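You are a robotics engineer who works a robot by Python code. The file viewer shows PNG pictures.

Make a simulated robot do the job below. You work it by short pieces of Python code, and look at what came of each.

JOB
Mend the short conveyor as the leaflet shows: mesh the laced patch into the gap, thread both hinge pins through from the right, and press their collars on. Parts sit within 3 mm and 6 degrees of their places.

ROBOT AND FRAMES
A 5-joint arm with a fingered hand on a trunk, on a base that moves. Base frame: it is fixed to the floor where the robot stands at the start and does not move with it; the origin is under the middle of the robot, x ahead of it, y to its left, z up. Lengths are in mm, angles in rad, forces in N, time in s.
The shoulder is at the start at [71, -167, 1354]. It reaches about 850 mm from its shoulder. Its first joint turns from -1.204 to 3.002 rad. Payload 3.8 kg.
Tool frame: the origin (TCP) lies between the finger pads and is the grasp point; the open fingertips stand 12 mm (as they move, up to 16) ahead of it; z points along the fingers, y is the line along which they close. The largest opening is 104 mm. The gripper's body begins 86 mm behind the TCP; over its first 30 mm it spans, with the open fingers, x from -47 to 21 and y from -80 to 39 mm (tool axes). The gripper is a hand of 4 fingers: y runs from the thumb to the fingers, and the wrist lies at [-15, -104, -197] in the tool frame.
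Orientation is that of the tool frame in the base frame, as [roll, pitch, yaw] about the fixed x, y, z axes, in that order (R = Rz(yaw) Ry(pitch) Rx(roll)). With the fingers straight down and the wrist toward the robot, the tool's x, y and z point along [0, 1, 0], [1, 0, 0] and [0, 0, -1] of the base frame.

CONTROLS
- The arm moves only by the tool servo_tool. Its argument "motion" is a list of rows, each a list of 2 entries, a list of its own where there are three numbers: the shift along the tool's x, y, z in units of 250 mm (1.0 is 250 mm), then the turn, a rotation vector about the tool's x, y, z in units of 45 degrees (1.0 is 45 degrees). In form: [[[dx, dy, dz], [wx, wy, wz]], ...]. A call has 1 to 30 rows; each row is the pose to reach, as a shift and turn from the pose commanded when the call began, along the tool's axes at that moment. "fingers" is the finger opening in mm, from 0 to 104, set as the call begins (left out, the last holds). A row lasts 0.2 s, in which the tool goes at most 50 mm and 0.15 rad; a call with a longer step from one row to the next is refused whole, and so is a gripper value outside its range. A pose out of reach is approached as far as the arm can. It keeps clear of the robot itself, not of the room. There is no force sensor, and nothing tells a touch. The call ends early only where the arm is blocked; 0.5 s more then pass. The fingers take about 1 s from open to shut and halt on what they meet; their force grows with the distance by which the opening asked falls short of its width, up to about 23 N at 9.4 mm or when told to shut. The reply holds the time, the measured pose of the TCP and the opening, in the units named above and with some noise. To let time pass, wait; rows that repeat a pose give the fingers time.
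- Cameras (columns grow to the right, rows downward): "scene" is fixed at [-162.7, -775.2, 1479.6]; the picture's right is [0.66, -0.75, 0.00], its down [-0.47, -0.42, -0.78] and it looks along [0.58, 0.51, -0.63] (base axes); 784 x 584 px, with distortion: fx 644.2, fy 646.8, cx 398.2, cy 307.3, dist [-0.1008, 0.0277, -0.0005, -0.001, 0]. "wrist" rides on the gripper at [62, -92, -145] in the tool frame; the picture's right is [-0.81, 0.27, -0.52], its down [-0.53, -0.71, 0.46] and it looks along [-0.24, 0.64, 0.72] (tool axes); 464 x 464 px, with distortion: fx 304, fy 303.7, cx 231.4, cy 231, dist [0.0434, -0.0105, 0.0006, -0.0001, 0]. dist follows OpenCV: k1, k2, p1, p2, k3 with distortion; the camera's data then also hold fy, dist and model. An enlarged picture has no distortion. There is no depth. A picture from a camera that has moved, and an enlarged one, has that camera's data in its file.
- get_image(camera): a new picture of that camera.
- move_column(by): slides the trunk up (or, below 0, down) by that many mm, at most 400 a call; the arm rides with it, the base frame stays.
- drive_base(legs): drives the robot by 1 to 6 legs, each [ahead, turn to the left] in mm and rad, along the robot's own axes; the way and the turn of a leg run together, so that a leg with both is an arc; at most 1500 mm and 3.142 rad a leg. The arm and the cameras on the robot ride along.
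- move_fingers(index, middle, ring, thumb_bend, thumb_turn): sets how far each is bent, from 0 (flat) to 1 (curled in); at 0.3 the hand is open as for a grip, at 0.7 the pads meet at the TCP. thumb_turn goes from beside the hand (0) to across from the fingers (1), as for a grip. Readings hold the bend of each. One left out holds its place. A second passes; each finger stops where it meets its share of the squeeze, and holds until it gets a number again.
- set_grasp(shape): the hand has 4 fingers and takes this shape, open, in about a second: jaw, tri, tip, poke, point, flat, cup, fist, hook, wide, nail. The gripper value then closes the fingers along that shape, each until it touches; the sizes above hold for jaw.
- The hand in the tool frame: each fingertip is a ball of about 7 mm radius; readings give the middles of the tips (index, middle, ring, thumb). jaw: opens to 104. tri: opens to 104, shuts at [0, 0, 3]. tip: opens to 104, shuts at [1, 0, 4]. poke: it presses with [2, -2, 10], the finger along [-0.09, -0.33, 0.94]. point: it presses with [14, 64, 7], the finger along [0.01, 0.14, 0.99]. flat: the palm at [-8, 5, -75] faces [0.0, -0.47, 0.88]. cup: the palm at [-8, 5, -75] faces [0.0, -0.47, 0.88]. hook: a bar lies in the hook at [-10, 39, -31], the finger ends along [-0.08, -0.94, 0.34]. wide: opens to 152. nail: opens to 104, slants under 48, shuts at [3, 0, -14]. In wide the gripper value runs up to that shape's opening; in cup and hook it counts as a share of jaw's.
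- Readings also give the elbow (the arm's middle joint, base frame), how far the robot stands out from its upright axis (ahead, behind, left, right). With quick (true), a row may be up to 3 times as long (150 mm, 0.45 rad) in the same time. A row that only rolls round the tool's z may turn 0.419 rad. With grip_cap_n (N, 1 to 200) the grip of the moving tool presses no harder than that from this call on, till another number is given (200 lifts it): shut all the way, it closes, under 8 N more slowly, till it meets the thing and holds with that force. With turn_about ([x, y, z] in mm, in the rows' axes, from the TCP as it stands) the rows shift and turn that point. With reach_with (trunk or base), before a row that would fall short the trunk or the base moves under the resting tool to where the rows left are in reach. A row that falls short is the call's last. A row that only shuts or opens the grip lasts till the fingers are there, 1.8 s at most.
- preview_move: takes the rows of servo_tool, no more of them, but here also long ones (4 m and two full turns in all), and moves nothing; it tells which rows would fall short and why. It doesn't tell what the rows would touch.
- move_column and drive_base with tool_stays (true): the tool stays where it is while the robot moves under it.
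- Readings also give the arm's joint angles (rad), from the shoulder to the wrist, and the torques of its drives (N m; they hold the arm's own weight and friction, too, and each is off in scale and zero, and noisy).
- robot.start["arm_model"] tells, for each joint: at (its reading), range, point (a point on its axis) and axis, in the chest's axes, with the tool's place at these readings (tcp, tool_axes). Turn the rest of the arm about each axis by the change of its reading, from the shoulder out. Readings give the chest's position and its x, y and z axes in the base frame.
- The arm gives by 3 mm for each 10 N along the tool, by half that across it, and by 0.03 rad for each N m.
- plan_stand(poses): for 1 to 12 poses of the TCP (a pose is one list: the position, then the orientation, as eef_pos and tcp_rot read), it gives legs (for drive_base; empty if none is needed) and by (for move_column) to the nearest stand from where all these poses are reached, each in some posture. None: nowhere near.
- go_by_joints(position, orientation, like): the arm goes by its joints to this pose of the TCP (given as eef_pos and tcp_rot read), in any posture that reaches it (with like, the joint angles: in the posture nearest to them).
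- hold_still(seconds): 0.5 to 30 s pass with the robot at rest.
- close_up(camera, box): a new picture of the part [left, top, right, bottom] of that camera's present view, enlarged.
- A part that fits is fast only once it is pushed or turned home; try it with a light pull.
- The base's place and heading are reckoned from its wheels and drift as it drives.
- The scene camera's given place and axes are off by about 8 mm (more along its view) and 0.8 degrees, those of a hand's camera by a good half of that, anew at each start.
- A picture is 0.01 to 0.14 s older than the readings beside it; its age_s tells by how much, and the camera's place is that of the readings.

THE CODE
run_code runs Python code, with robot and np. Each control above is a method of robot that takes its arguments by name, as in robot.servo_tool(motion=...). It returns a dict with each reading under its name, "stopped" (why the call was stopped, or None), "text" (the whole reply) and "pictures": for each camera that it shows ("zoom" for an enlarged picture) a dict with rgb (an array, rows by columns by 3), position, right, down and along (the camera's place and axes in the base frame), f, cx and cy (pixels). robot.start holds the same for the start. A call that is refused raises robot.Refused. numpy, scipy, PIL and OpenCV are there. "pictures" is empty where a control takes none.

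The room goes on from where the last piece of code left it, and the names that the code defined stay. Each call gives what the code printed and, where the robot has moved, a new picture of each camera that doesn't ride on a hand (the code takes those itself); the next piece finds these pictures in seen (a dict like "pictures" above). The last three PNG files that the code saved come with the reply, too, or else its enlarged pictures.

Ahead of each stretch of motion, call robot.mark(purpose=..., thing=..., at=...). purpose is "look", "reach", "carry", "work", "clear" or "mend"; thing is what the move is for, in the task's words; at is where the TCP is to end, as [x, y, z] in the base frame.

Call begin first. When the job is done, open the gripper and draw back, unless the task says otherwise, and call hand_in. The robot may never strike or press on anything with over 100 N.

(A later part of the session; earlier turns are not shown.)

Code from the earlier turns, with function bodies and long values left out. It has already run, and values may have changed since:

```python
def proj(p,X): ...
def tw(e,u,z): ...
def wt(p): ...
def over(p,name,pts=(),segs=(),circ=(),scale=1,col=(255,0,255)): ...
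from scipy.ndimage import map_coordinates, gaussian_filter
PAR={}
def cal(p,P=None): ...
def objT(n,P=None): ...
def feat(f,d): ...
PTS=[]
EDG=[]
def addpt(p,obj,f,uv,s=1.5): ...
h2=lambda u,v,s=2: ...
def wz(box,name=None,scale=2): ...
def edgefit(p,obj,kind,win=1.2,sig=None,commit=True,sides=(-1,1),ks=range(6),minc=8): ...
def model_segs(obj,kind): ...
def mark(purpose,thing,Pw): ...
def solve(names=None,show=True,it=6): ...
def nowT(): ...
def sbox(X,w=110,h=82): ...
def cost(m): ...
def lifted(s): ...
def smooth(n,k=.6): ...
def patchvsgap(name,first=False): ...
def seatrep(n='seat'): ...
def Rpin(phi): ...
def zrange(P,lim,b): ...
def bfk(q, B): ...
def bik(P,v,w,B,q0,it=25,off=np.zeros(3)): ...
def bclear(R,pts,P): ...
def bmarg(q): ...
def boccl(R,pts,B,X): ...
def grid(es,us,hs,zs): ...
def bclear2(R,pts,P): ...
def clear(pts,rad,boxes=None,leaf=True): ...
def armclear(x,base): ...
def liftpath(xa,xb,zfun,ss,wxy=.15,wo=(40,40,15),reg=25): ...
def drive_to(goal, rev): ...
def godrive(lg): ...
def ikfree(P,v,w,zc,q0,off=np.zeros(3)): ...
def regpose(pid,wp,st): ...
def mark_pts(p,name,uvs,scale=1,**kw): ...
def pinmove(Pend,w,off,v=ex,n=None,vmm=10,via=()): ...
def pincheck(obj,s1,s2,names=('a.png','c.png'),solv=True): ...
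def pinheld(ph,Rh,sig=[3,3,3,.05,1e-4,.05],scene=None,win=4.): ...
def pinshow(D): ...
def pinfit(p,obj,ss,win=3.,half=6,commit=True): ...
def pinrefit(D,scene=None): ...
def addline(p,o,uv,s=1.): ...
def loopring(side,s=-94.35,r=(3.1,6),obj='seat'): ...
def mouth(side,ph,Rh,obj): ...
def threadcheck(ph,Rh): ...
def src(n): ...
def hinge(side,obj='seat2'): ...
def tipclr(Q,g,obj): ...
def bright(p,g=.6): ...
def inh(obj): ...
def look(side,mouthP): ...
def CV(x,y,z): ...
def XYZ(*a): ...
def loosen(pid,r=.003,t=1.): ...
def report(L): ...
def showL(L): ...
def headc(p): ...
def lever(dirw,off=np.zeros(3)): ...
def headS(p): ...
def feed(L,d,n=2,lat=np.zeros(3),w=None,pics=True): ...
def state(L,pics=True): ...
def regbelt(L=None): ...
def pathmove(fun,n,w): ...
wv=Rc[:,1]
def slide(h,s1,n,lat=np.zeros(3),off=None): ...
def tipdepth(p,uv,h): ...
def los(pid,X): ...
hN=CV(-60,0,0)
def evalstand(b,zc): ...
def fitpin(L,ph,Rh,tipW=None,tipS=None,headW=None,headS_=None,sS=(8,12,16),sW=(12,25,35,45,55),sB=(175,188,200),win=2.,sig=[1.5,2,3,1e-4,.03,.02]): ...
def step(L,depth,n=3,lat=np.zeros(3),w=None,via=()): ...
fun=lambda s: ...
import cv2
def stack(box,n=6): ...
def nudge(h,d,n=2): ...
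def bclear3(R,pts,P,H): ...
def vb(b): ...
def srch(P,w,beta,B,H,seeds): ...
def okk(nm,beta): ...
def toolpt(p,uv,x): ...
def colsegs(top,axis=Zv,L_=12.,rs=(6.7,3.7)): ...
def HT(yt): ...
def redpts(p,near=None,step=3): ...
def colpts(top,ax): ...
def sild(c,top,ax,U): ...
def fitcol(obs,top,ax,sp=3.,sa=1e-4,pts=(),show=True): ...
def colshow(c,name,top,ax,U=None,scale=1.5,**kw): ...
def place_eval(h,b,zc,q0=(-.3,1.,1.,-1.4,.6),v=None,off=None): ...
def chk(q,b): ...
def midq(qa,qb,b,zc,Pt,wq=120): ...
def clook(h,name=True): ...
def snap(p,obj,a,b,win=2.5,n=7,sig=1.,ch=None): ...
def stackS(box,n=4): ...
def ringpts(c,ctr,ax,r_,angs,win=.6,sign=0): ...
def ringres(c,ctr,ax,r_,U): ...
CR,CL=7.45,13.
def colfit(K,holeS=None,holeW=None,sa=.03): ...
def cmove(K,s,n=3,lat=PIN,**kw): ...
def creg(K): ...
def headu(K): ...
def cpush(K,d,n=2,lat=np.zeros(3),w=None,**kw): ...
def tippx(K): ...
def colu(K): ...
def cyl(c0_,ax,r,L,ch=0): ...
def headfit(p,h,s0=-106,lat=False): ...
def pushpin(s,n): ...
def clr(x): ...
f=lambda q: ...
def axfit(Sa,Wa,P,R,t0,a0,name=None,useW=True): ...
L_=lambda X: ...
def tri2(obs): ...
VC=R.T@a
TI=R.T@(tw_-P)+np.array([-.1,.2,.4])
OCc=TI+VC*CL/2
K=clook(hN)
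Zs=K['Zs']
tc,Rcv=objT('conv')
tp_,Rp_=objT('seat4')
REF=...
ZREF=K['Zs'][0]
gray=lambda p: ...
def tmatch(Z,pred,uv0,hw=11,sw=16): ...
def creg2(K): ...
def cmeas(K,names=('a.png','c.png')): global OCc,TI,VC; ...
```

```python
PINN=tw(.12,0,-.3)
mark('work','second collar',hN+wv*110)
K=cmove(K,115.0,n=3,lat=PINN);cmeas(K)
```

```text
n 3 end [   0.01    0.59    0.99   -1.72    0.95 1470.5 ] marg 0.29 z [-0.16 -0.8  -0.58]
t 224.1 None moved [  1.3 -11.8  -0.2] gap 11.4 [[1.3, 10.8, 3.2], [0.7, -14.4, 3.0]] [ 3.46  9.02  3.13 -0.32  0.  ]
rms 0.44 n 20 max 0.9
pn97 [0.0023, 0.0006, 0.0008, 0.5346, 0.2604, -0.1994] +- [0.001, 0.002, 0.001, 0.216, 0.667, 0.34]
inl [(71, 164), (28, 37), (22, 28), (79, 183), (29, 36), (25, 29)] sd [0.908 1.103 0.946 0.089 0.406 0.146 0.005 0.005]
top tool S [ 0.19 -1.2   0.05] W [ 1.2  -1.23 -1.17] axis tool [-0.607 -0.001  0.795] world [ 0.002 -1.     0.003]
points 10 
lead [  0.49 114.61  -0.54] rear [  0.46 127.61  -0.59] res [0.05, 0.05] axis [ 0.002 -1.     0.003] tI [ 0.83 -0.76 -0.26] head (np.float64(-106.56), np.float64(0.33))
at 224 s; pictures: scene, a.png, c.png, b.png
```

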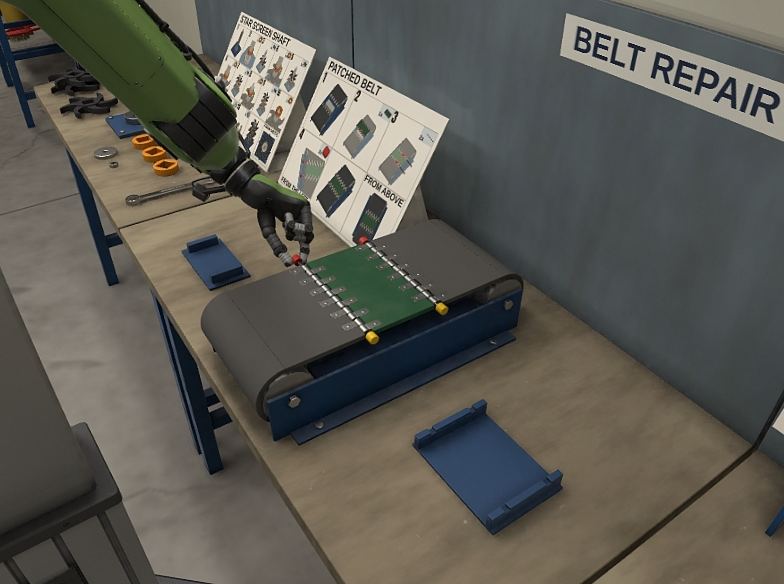

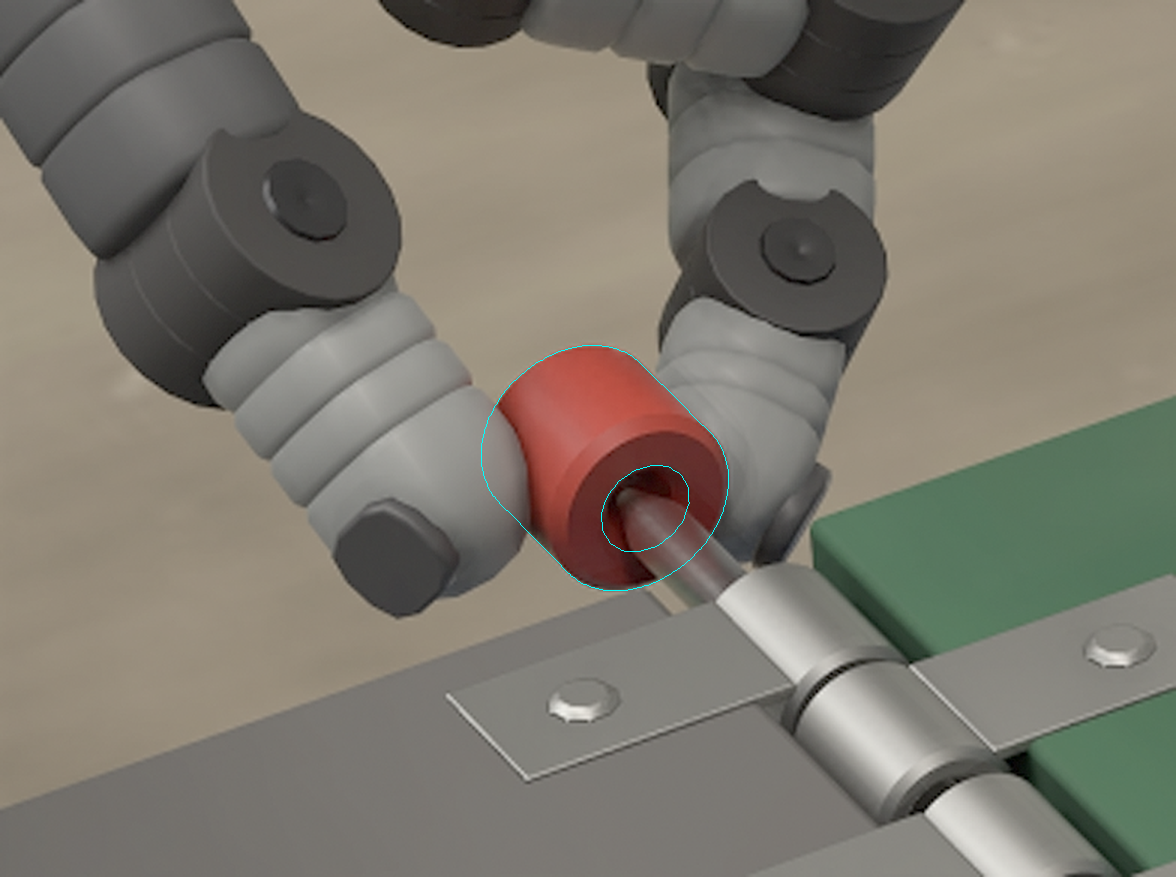

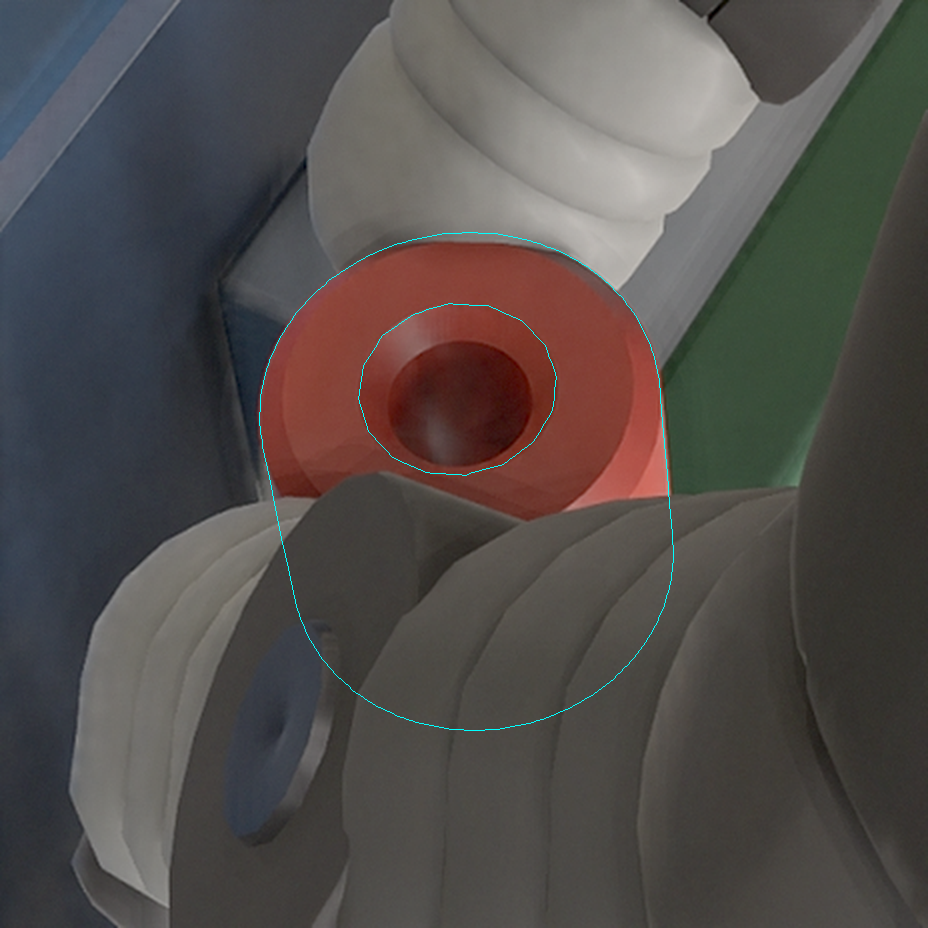

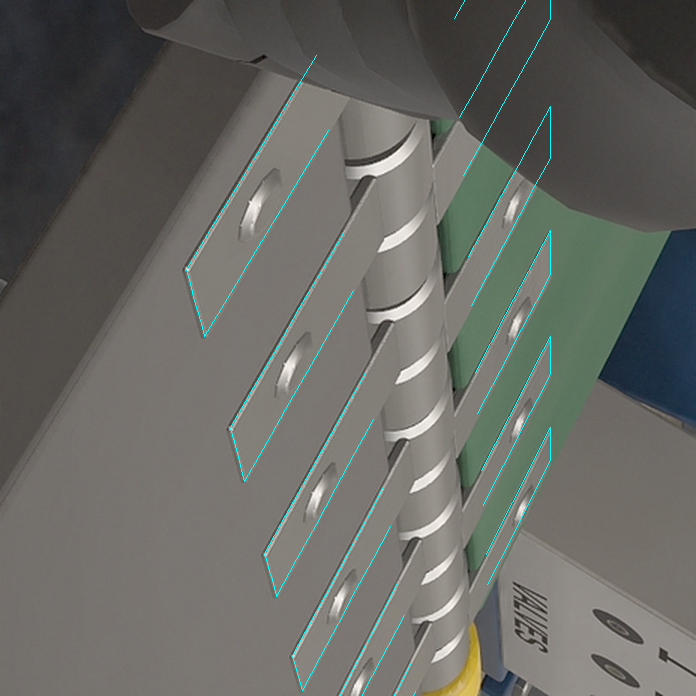

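```python
K=cmove(K,108.6,n=3,lat=tw(.12,0,-.45));cmeas(K)
```

```text
n 3 end [  -0.02    0.59    1.02   -1.72    0.98 1470.5 ] marg 0.29 z [-0.15 -0.8  -0.59]
t 225.1 None moved [-1.2 -5.1  0.2] gap 11.4 [[1.3, 10.8, 3.2], [0.7, -14.4, 3.0]] [ 2.63  8.84  3.53 -0.48  0.07]
rms 0.52 n 18 max 1.0
pn98 [0.0023, 0.0012, 0.0015, 0.2463, 1.2416, 0.1875] +- [0.001, 0.002, 0.001, 0.219, 0.724, 0.36]
inl [(65, 172), (26, 39), (20, 30), (81, 184), (33, 38), (24, 29)] sd [0.918 1.121 0.957 0.086 0.396 0.14  0.005 0.005]
top tool S [ 0.98 -0.97 -0.75] W [ 1.18 -1.25 -1.19] axis tool [-0.589  0.001  0.808] world [-0.005 -1.    -0.023]
points 9 
lead [ -0.65 109.    -0.2 ] rear [ -0.57 122.     0.11] res [0.01, 0.01] axis [-0.005 -1.    -0.023] tI [ 0.97 -0.99 -0.74] head (np.float64(-106.62), np.float64(0.38))
at 225 s; pictures: scene, a.png, c.png, b.png
```

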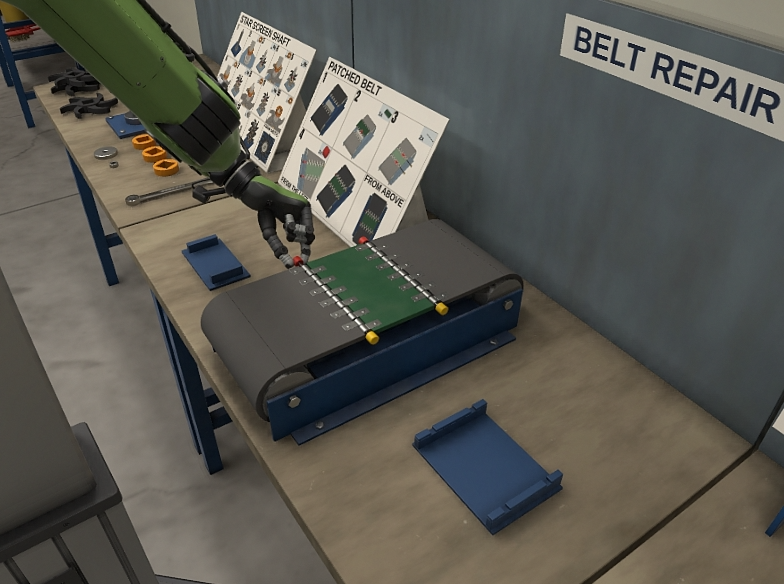

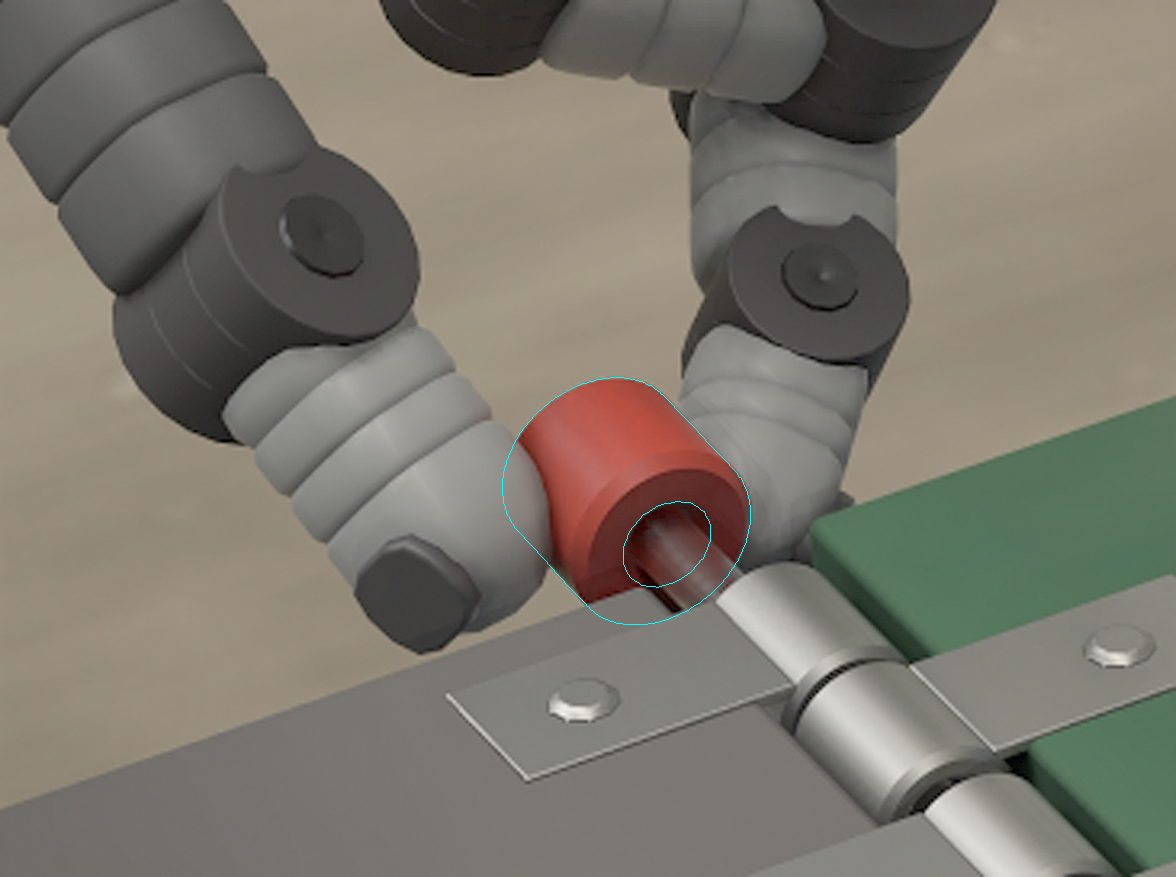

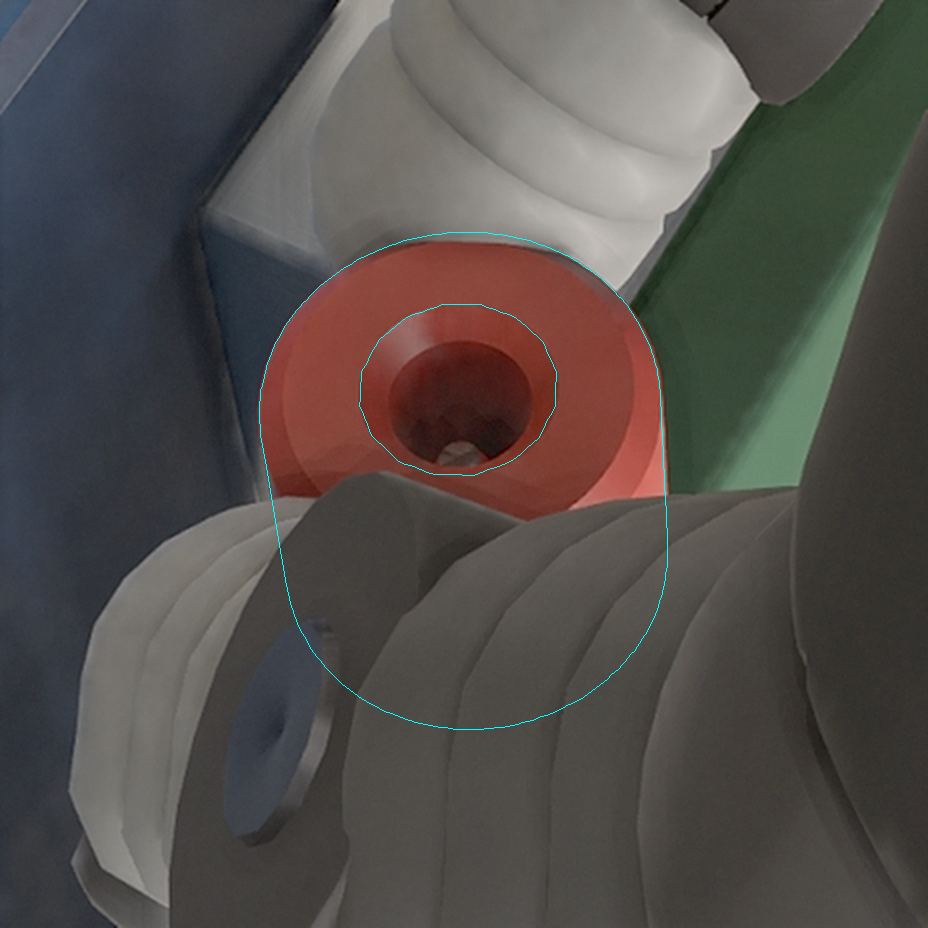

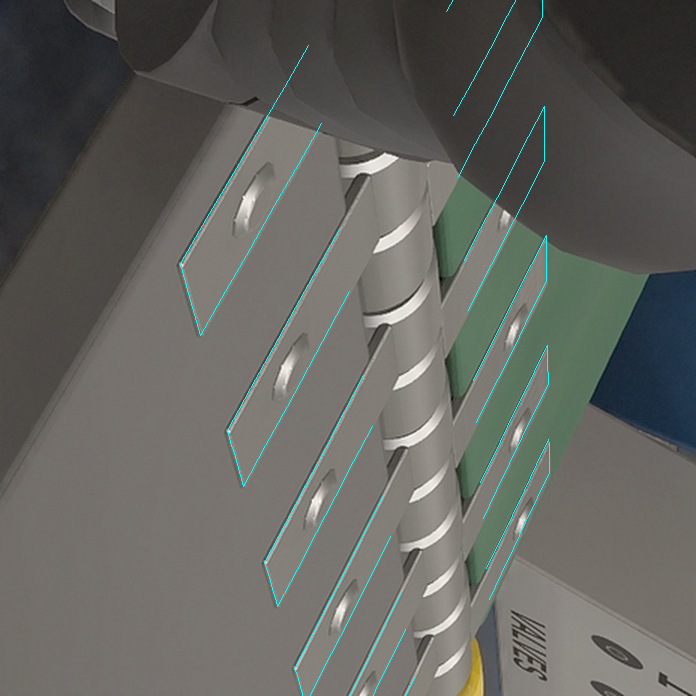

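```python
VC2=np.array([-.604,-.001,.797]);VC2/=np.linalg.norm(VC2);P,R=nowT();K['aI']=VC2;K['tI']=R.T@(K['lead']-P)-VC2*CL;TI,VC=K['tI'],VC2
K=cmove(K,103.7,n=3,lat=tw(0,0,-.3));cmeas(K)
```

```text
n 3 end [  -0.04    0.6     1.04   -1.73    0.99 1470.5 ] marg 0.28 z [-0.14 -0.8  -0.59]
t 226.1 None moved [ 1.8 -4.5  0.8] gap 11.4 [[1.3, 10.8, 3.2], [0.7, -14.4, 3.0]] [ 3.1   8.64  3.13 -0.37  0.05]
rms 0.4 n 16 max 0.8
pn99 [0.0037, 0.0009, 0.0032, 0.7152, -0.1181, -0.3384] +- [0.001, 0.003, 0.001, 0.217, 0.752, 0.367]
inl [(59, 148), (26, 38), (21, 27), (81, 183), (30, 38), (26, 29)] sd [0.936 1.134 0.973 0.091 0.401 0.141 0.005 0.005]
top tool S [ 1.22 -0.82 -0.55] W [ 1.25 -1.42 -1.3 ] axis tool [-0.599  0.001  0.801] world [ 0.001 -1.    -0.006]
points 8 
lead [  0.86 103.87  -0.31] rear [  0.84 116.87  -0.23] res [0.03, 0.03] axis [ 0.001 -1.    -0.006] tI [ 0.89 -0.97 -0.46] head (np.float64(-106.7), np.float64(0.49))
at 226 s; pictures: scene, a.png, c.png, b.png
```

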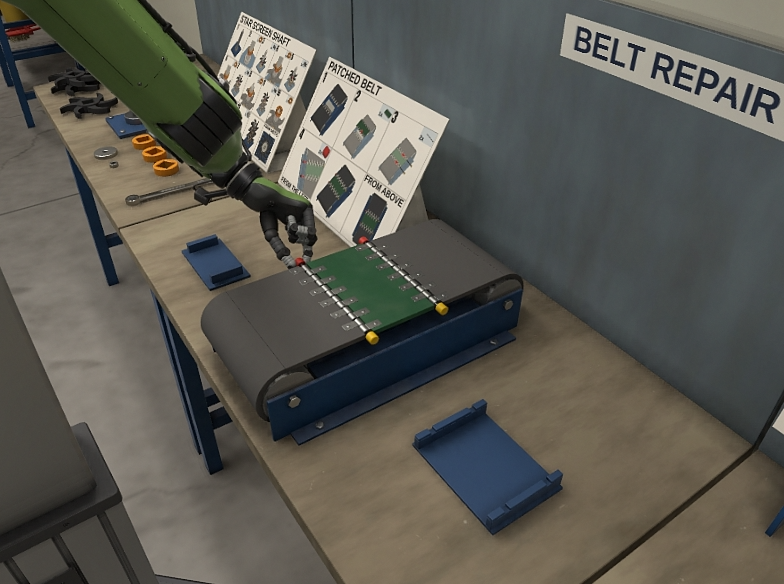

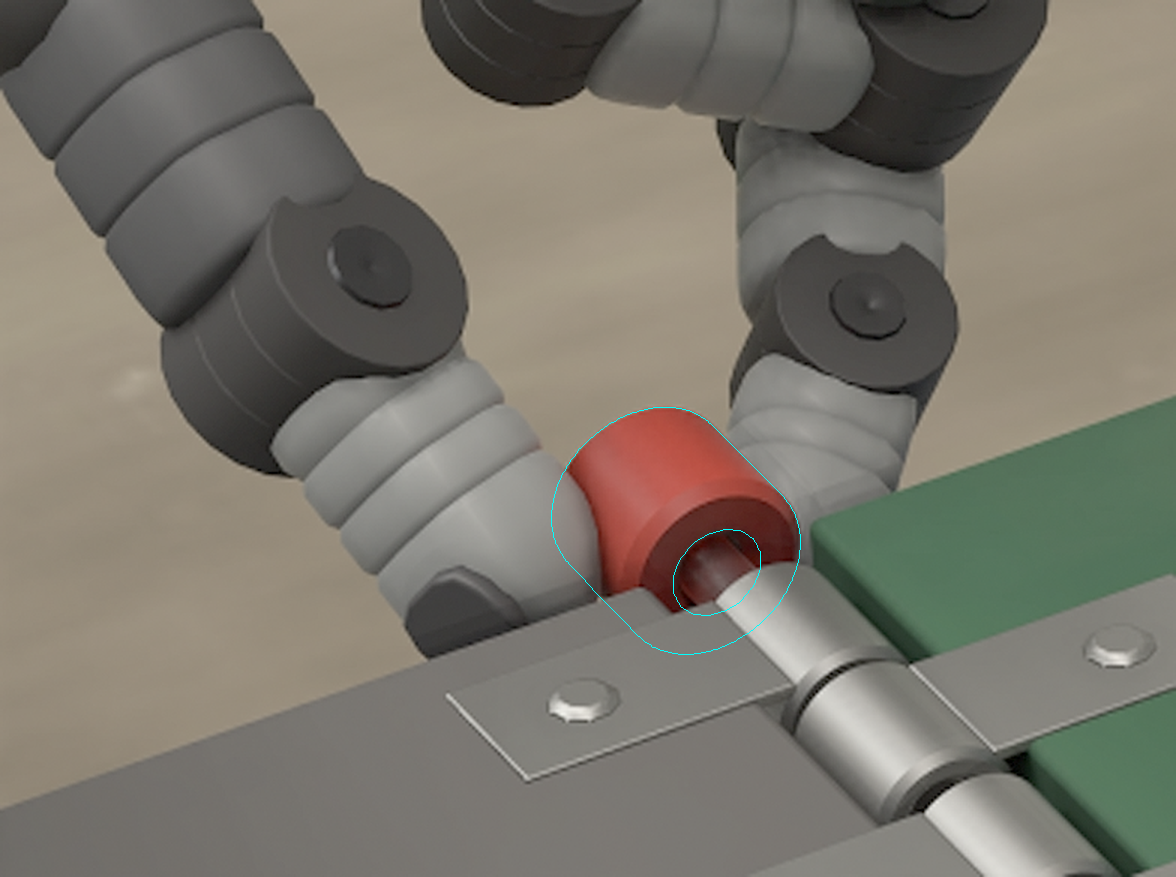

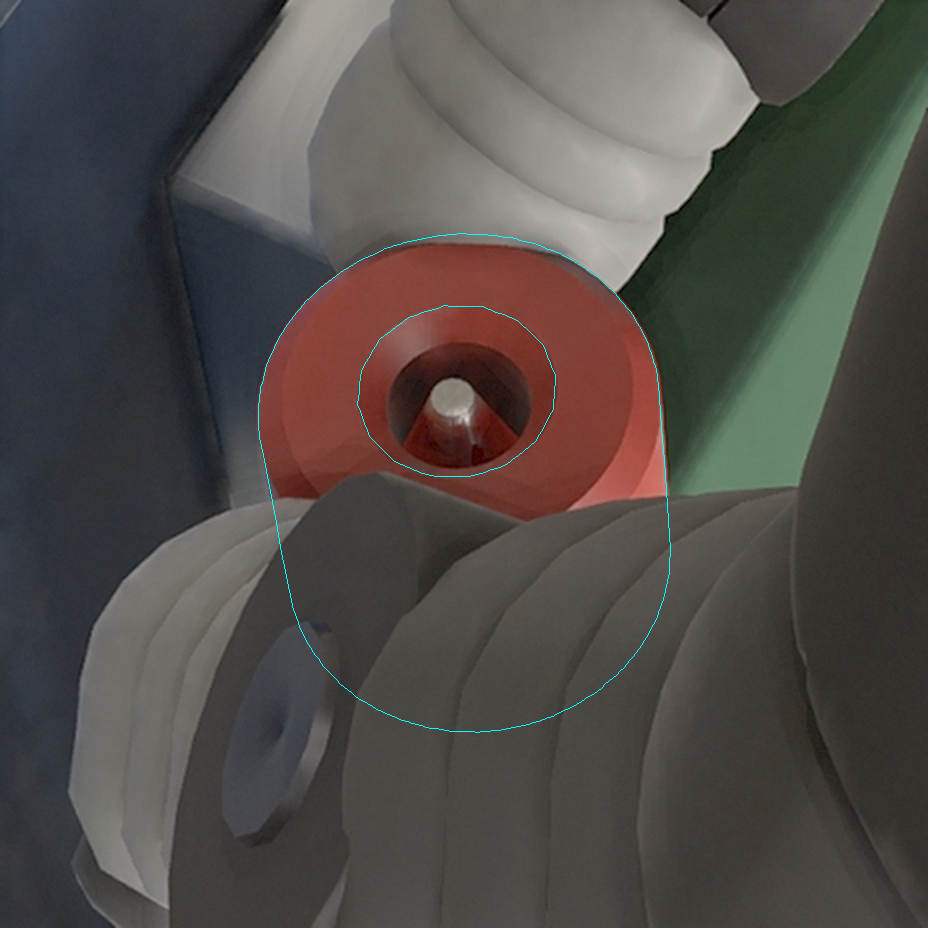

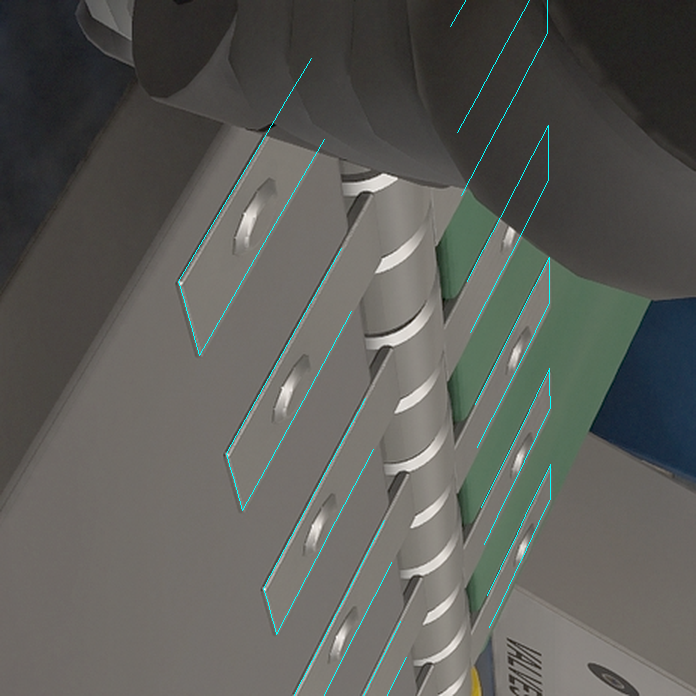

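```python
P,R=nowT();K['aI']=VC2;K['tI']=R.T@(K['lead']-P)-VC2*CL;TI,VC=K['tI'],VC2;Kprev=K
K=cmove(K,101.4,n=2,lat=tw(.45,0,-.3));cmeas(K)
def tipin(K):
    a=gaussian_filter(K['Wb']['rgb'].astype(float)[...,2],2);sub=a[160:235,200:260];m=sub>(sub.max()*.7+np.median(sub)*.3);y,x=np.nonzero(m);return np.array([x.mean()+200,y.mean()+160]).round(1)
print(tipin(Kprev),tipin(K))
```

```text
n 2 end [  -0.04    0.6     1.04   -1.73    0.99 1470.5 ] marg 0.28 z [-0.14 -0.8  -0.59]
t 227.0 None moved [-0.9 -3.2 -0.7] gap 10.2 [[1.6, 11.3, 4.3], [1.9, -12.9, 3.2]] [ 2.97  8.94  2.78 -0.36  0.  ]
rms 0.43 n 16 max 0.9
pn100 [0.0013, 0.0008, 0.003, 0.7796, 0.6296, 0.1591] +- [0.001, 0.003, 0.001, 0.217, 0.742, 0.366]
inl [(56, 132), (22, 38), (20, 30), (83, 183), (32, 36), (26, 27)] sd [0.932 1.129 0.974 0.093 0.397 0.139 0.005 0.005]
top tool S [ 1.48  0.36 -0.24] W [ 1.14 -0.68 -1.11] axis tool [-0.603 -0.007  0.797] world [-0.002 -1.    -0.003]
points 8 
lead [  0.59 101.26  -0.53] rear [  0.61 114.26  -0.49] res [0.04, 0.04] axis [-0.002 -1.    -0.003] tI [ 0.65 -0.07  0.03] head (np.float64(-107.95), np.float64(0.71))
[230.  205.5] [235.2 189.3]
at 227 s; pictures: scene, a.png, c.png, b.png
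```

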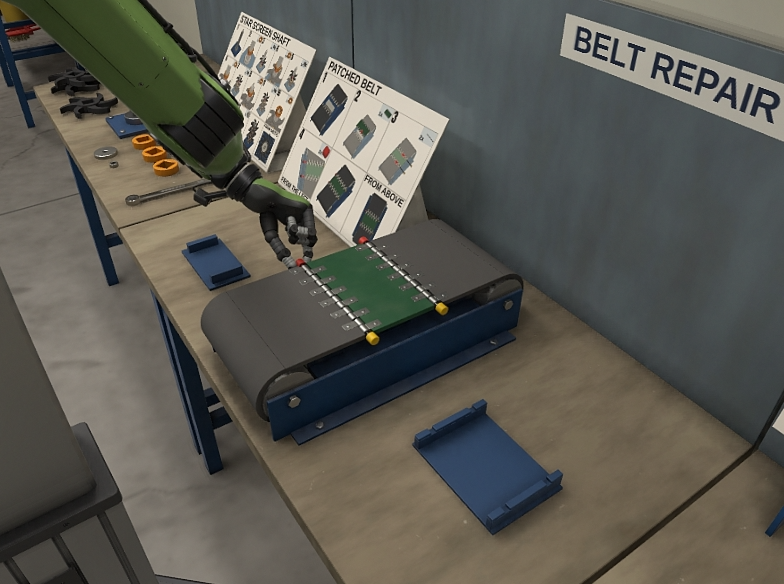

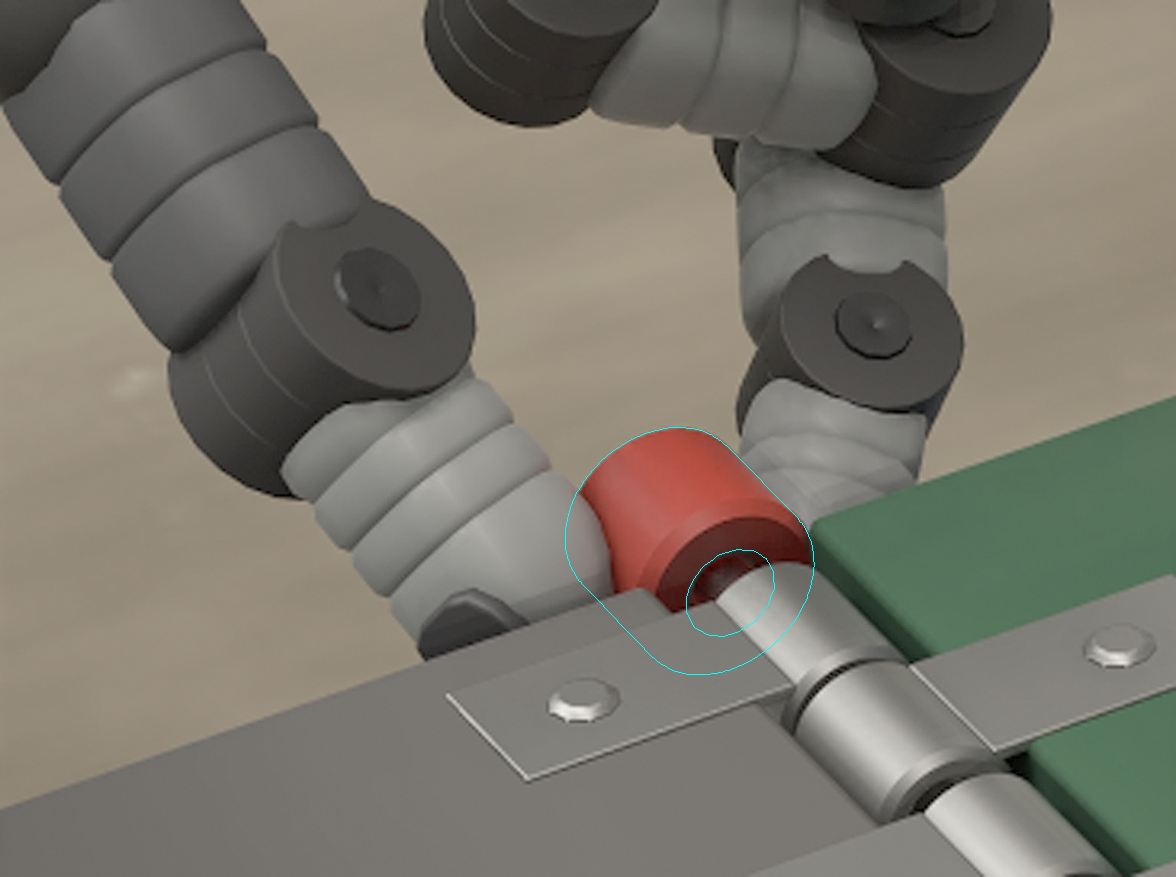

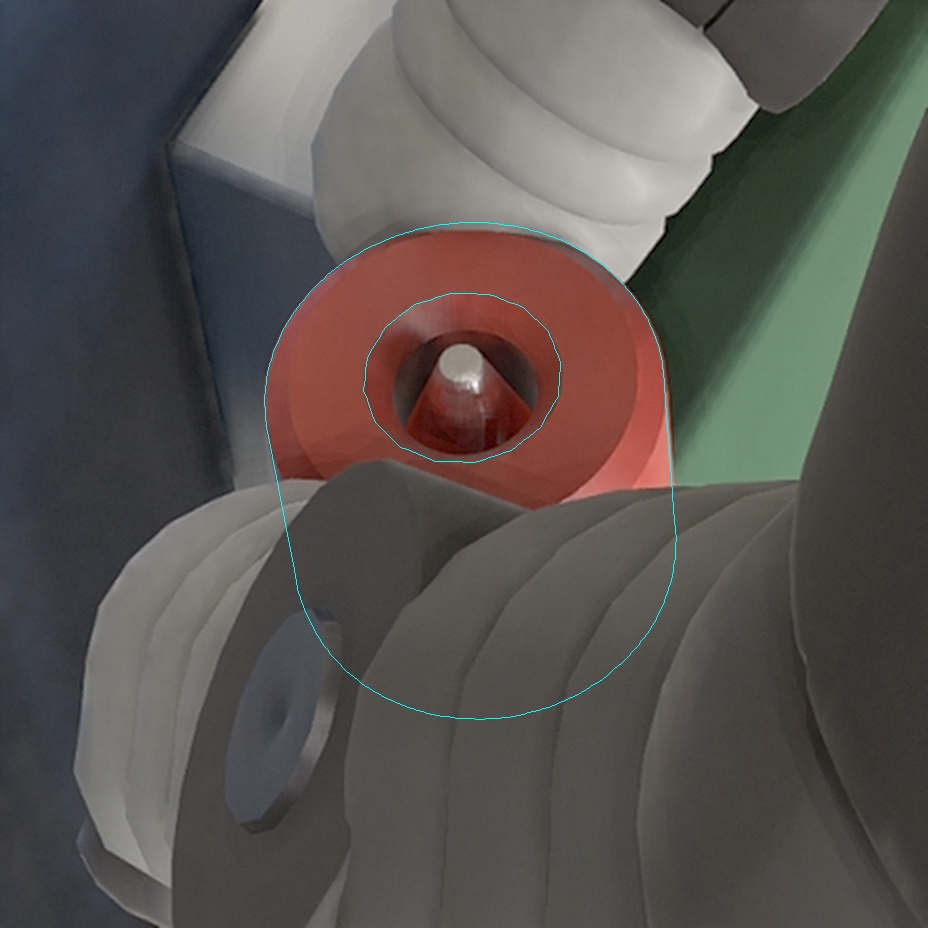

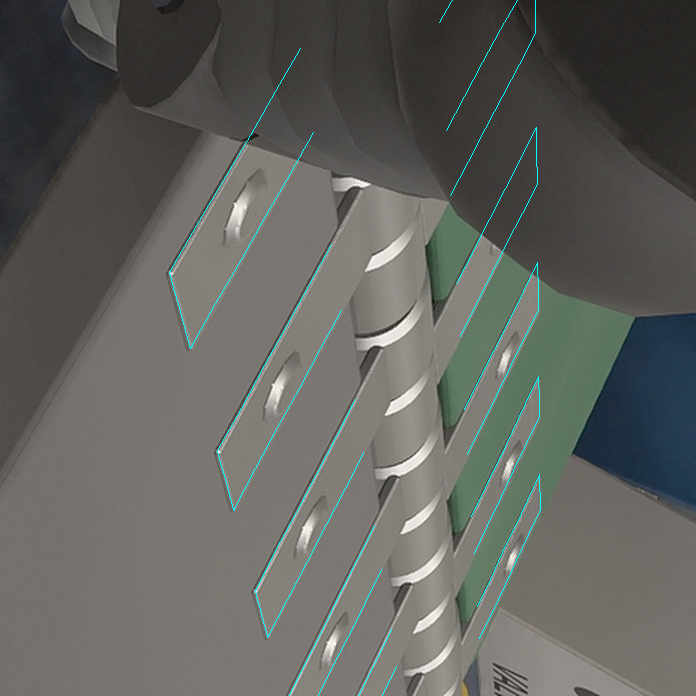

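```python
P,R=nowT();K['aI']=VC2;K['tI']=R.T@(K['lead']-P)-VC2*CL;TI,VC=K['tI'],VC2;Kprev=K
K=cmove(K,102.4,n=2,lat=tw(.4,0,-.4));cmeas(K);print(tipin(Kprev),tipin(K))
```

```text
n 2 end [  -0.04    0.6     1.04   -1.73    0.99 1470.5 ] marg 0.28 z [-0.14 -0.8  -0.59]
t 227.7 None moved [1.4 0.7 1.9] gap 10.1 [[1.6, 11.3, 4.3], [1.9, -12.9, 3.2]] [ 2.4   9.01  3.48 -0.49  0.07]
rms 0.6 n 18 max 1.4
pn101 [0.0007, 0.0019, 0.0025, 0.2288, 0.4414, 1.4958] +- [0.001, 0.002, 0.001, 0.214, 0.704, 0.349]
inl [(58, 136), (28, 42), (21, 30), (83, 182), (31, 40), (27, 30)] sd [0.9   1.087 0.938 0.089 0.403 0.137 0.005 0.005]
top tool S [ 0.35 -0.61 -0.01] W [ 1.15 -0.73 -1.02] axis tool [-0.597  0.001  0.802] world [-0.005 -1.    -0.003]
points 9 
lead [  0.33 101.38   0.14] rear [  0.39 114.38   0.18] res [0.04, 0.04] axis [-0.005 -1.    -0.003] tI [ 0.82 -0.31 -0.23] head (np.float64(-107.67), np.float64(0.78))
[235.2 189.3] [234.6 190.7]
at 228 s; pictures: scene, a.png, c.png, b.png
```

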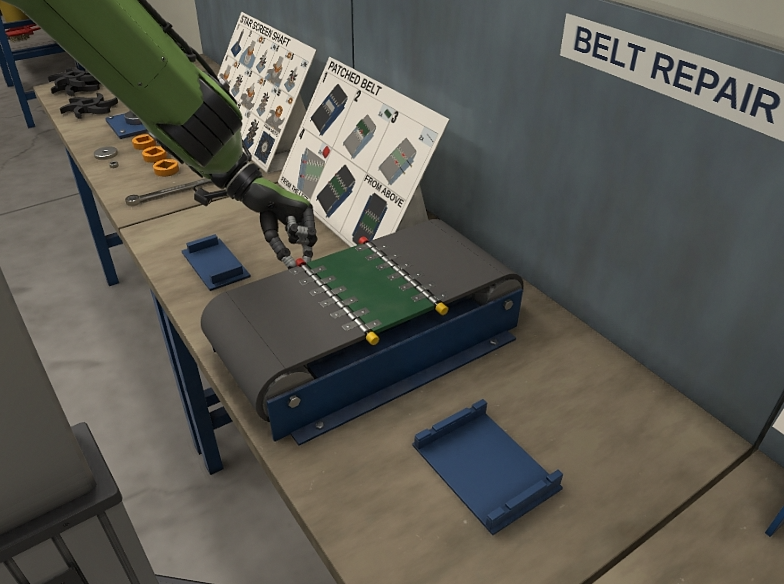

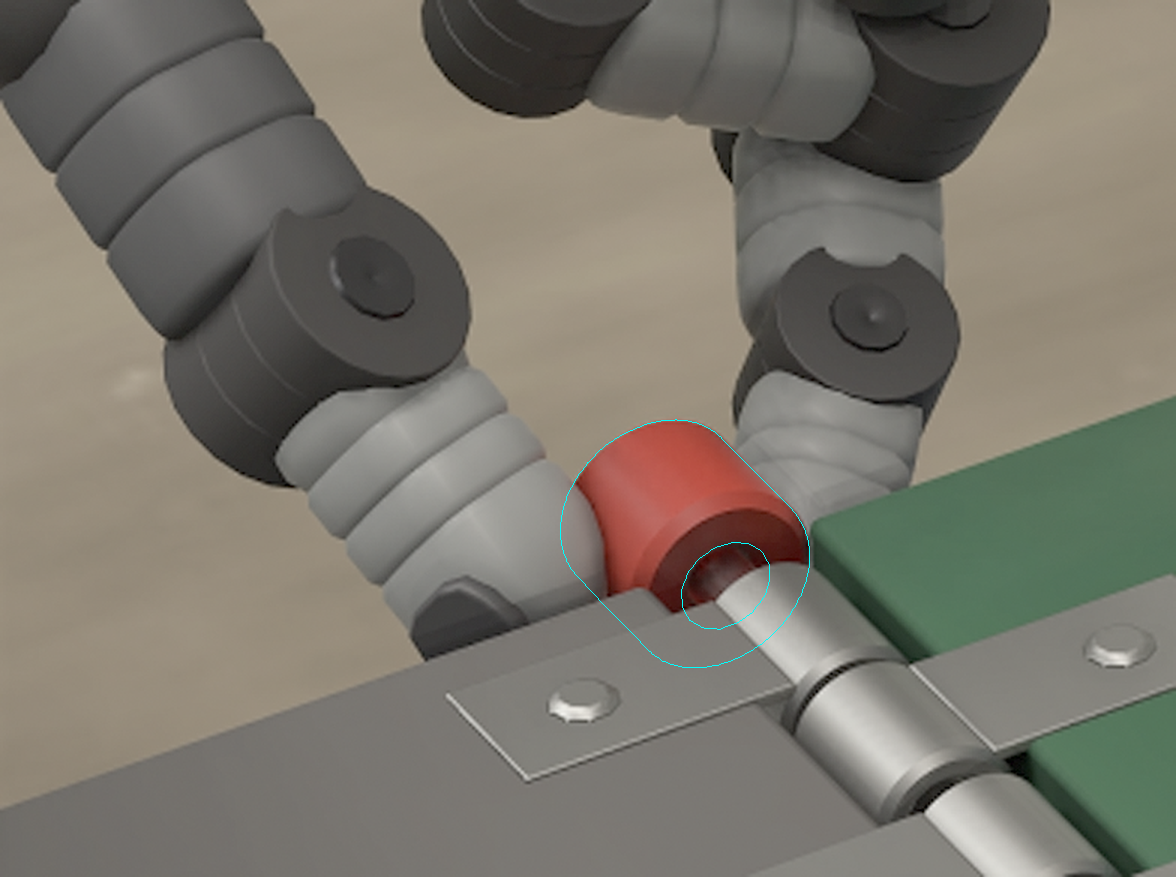

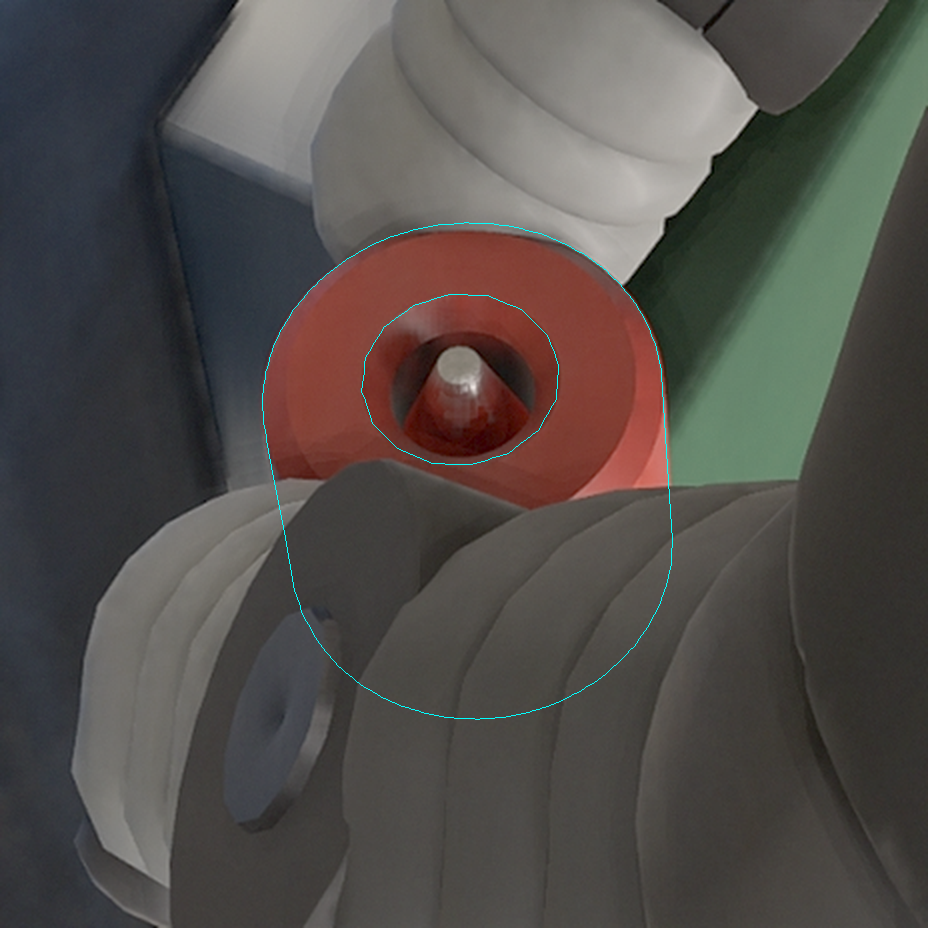

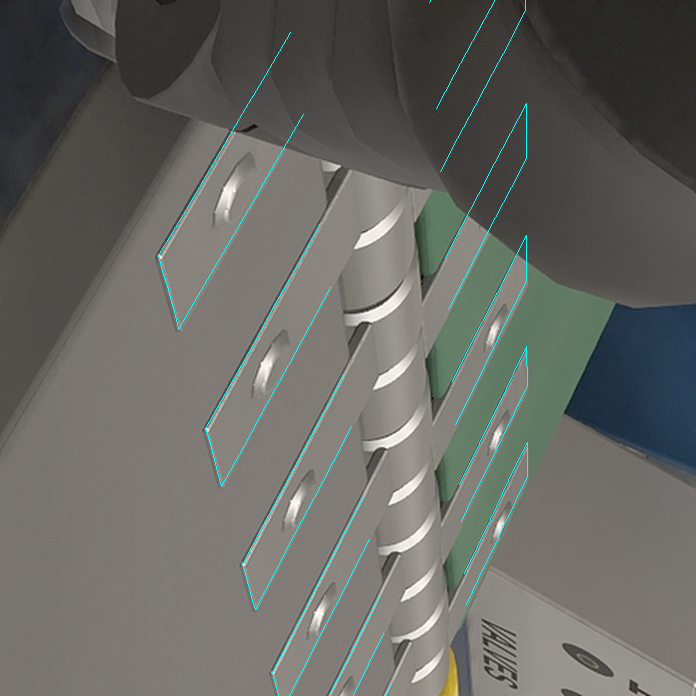

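```python
P,R=nowT();K['aI']=R.T@(-wv);K['tI']=R.T@(K['lead']-P)-K['aI']*CL;TI,VC=K['tI'],K['aI'];Kprev=K
K=cmove(K,102.6,n=1,lat=tw(.33,0,-.2));cmeas(K);print(tipin(Kprev),tipin(K))
```

```text
n 1 end [  -0.03    0.6     1.03   -1.73    0.98 1470.5 ] marg 0.28 z [-0.15 -0.8  -0.58]
t 228.3 None moved [-2.3  1.7 -1.8] gap 10.1 [[1.6, 11.3, 4.3], [1.2, -12.7, 3.4]] [ 3.42  8.38  3.51 -0.19  0.08]
rms 0.5 n 18 max 1.0
pn102 [0.0036, 0.0019, 0.0013, -0.4588, 0.1316, 0.4604] +- [0.001, 0.002, 0.001, 0.212, 0.711, 0.349]
inl [(58, 140), (27, 38), (20, 32), (78, 181), (27, 38), (26, 29)] sd [0.898 1.081 0.937 0.089 0.398 0.137 0.005 0.005]
top tool S [0.94 0.39 0.15] W [ 0.76 -0.83 -1.06] axis tool [-0.602  0.003  0.799] world [-0.003 -1.    -0.001]
points 9 
lead [  0.54 102.53  -0.52] rear [  0.58 115.53  -0.5 ] res [0.05, 0.05] axis [-0.003 -1.    -0.001] tI [ 0.12 -0.03  0.43] head (np.float64(-106.82), np.float64(0.65))
[234.6 190.7] [238.6 194.5]
at 228 s; pictures: scene, a.png, c.png, b.png
```

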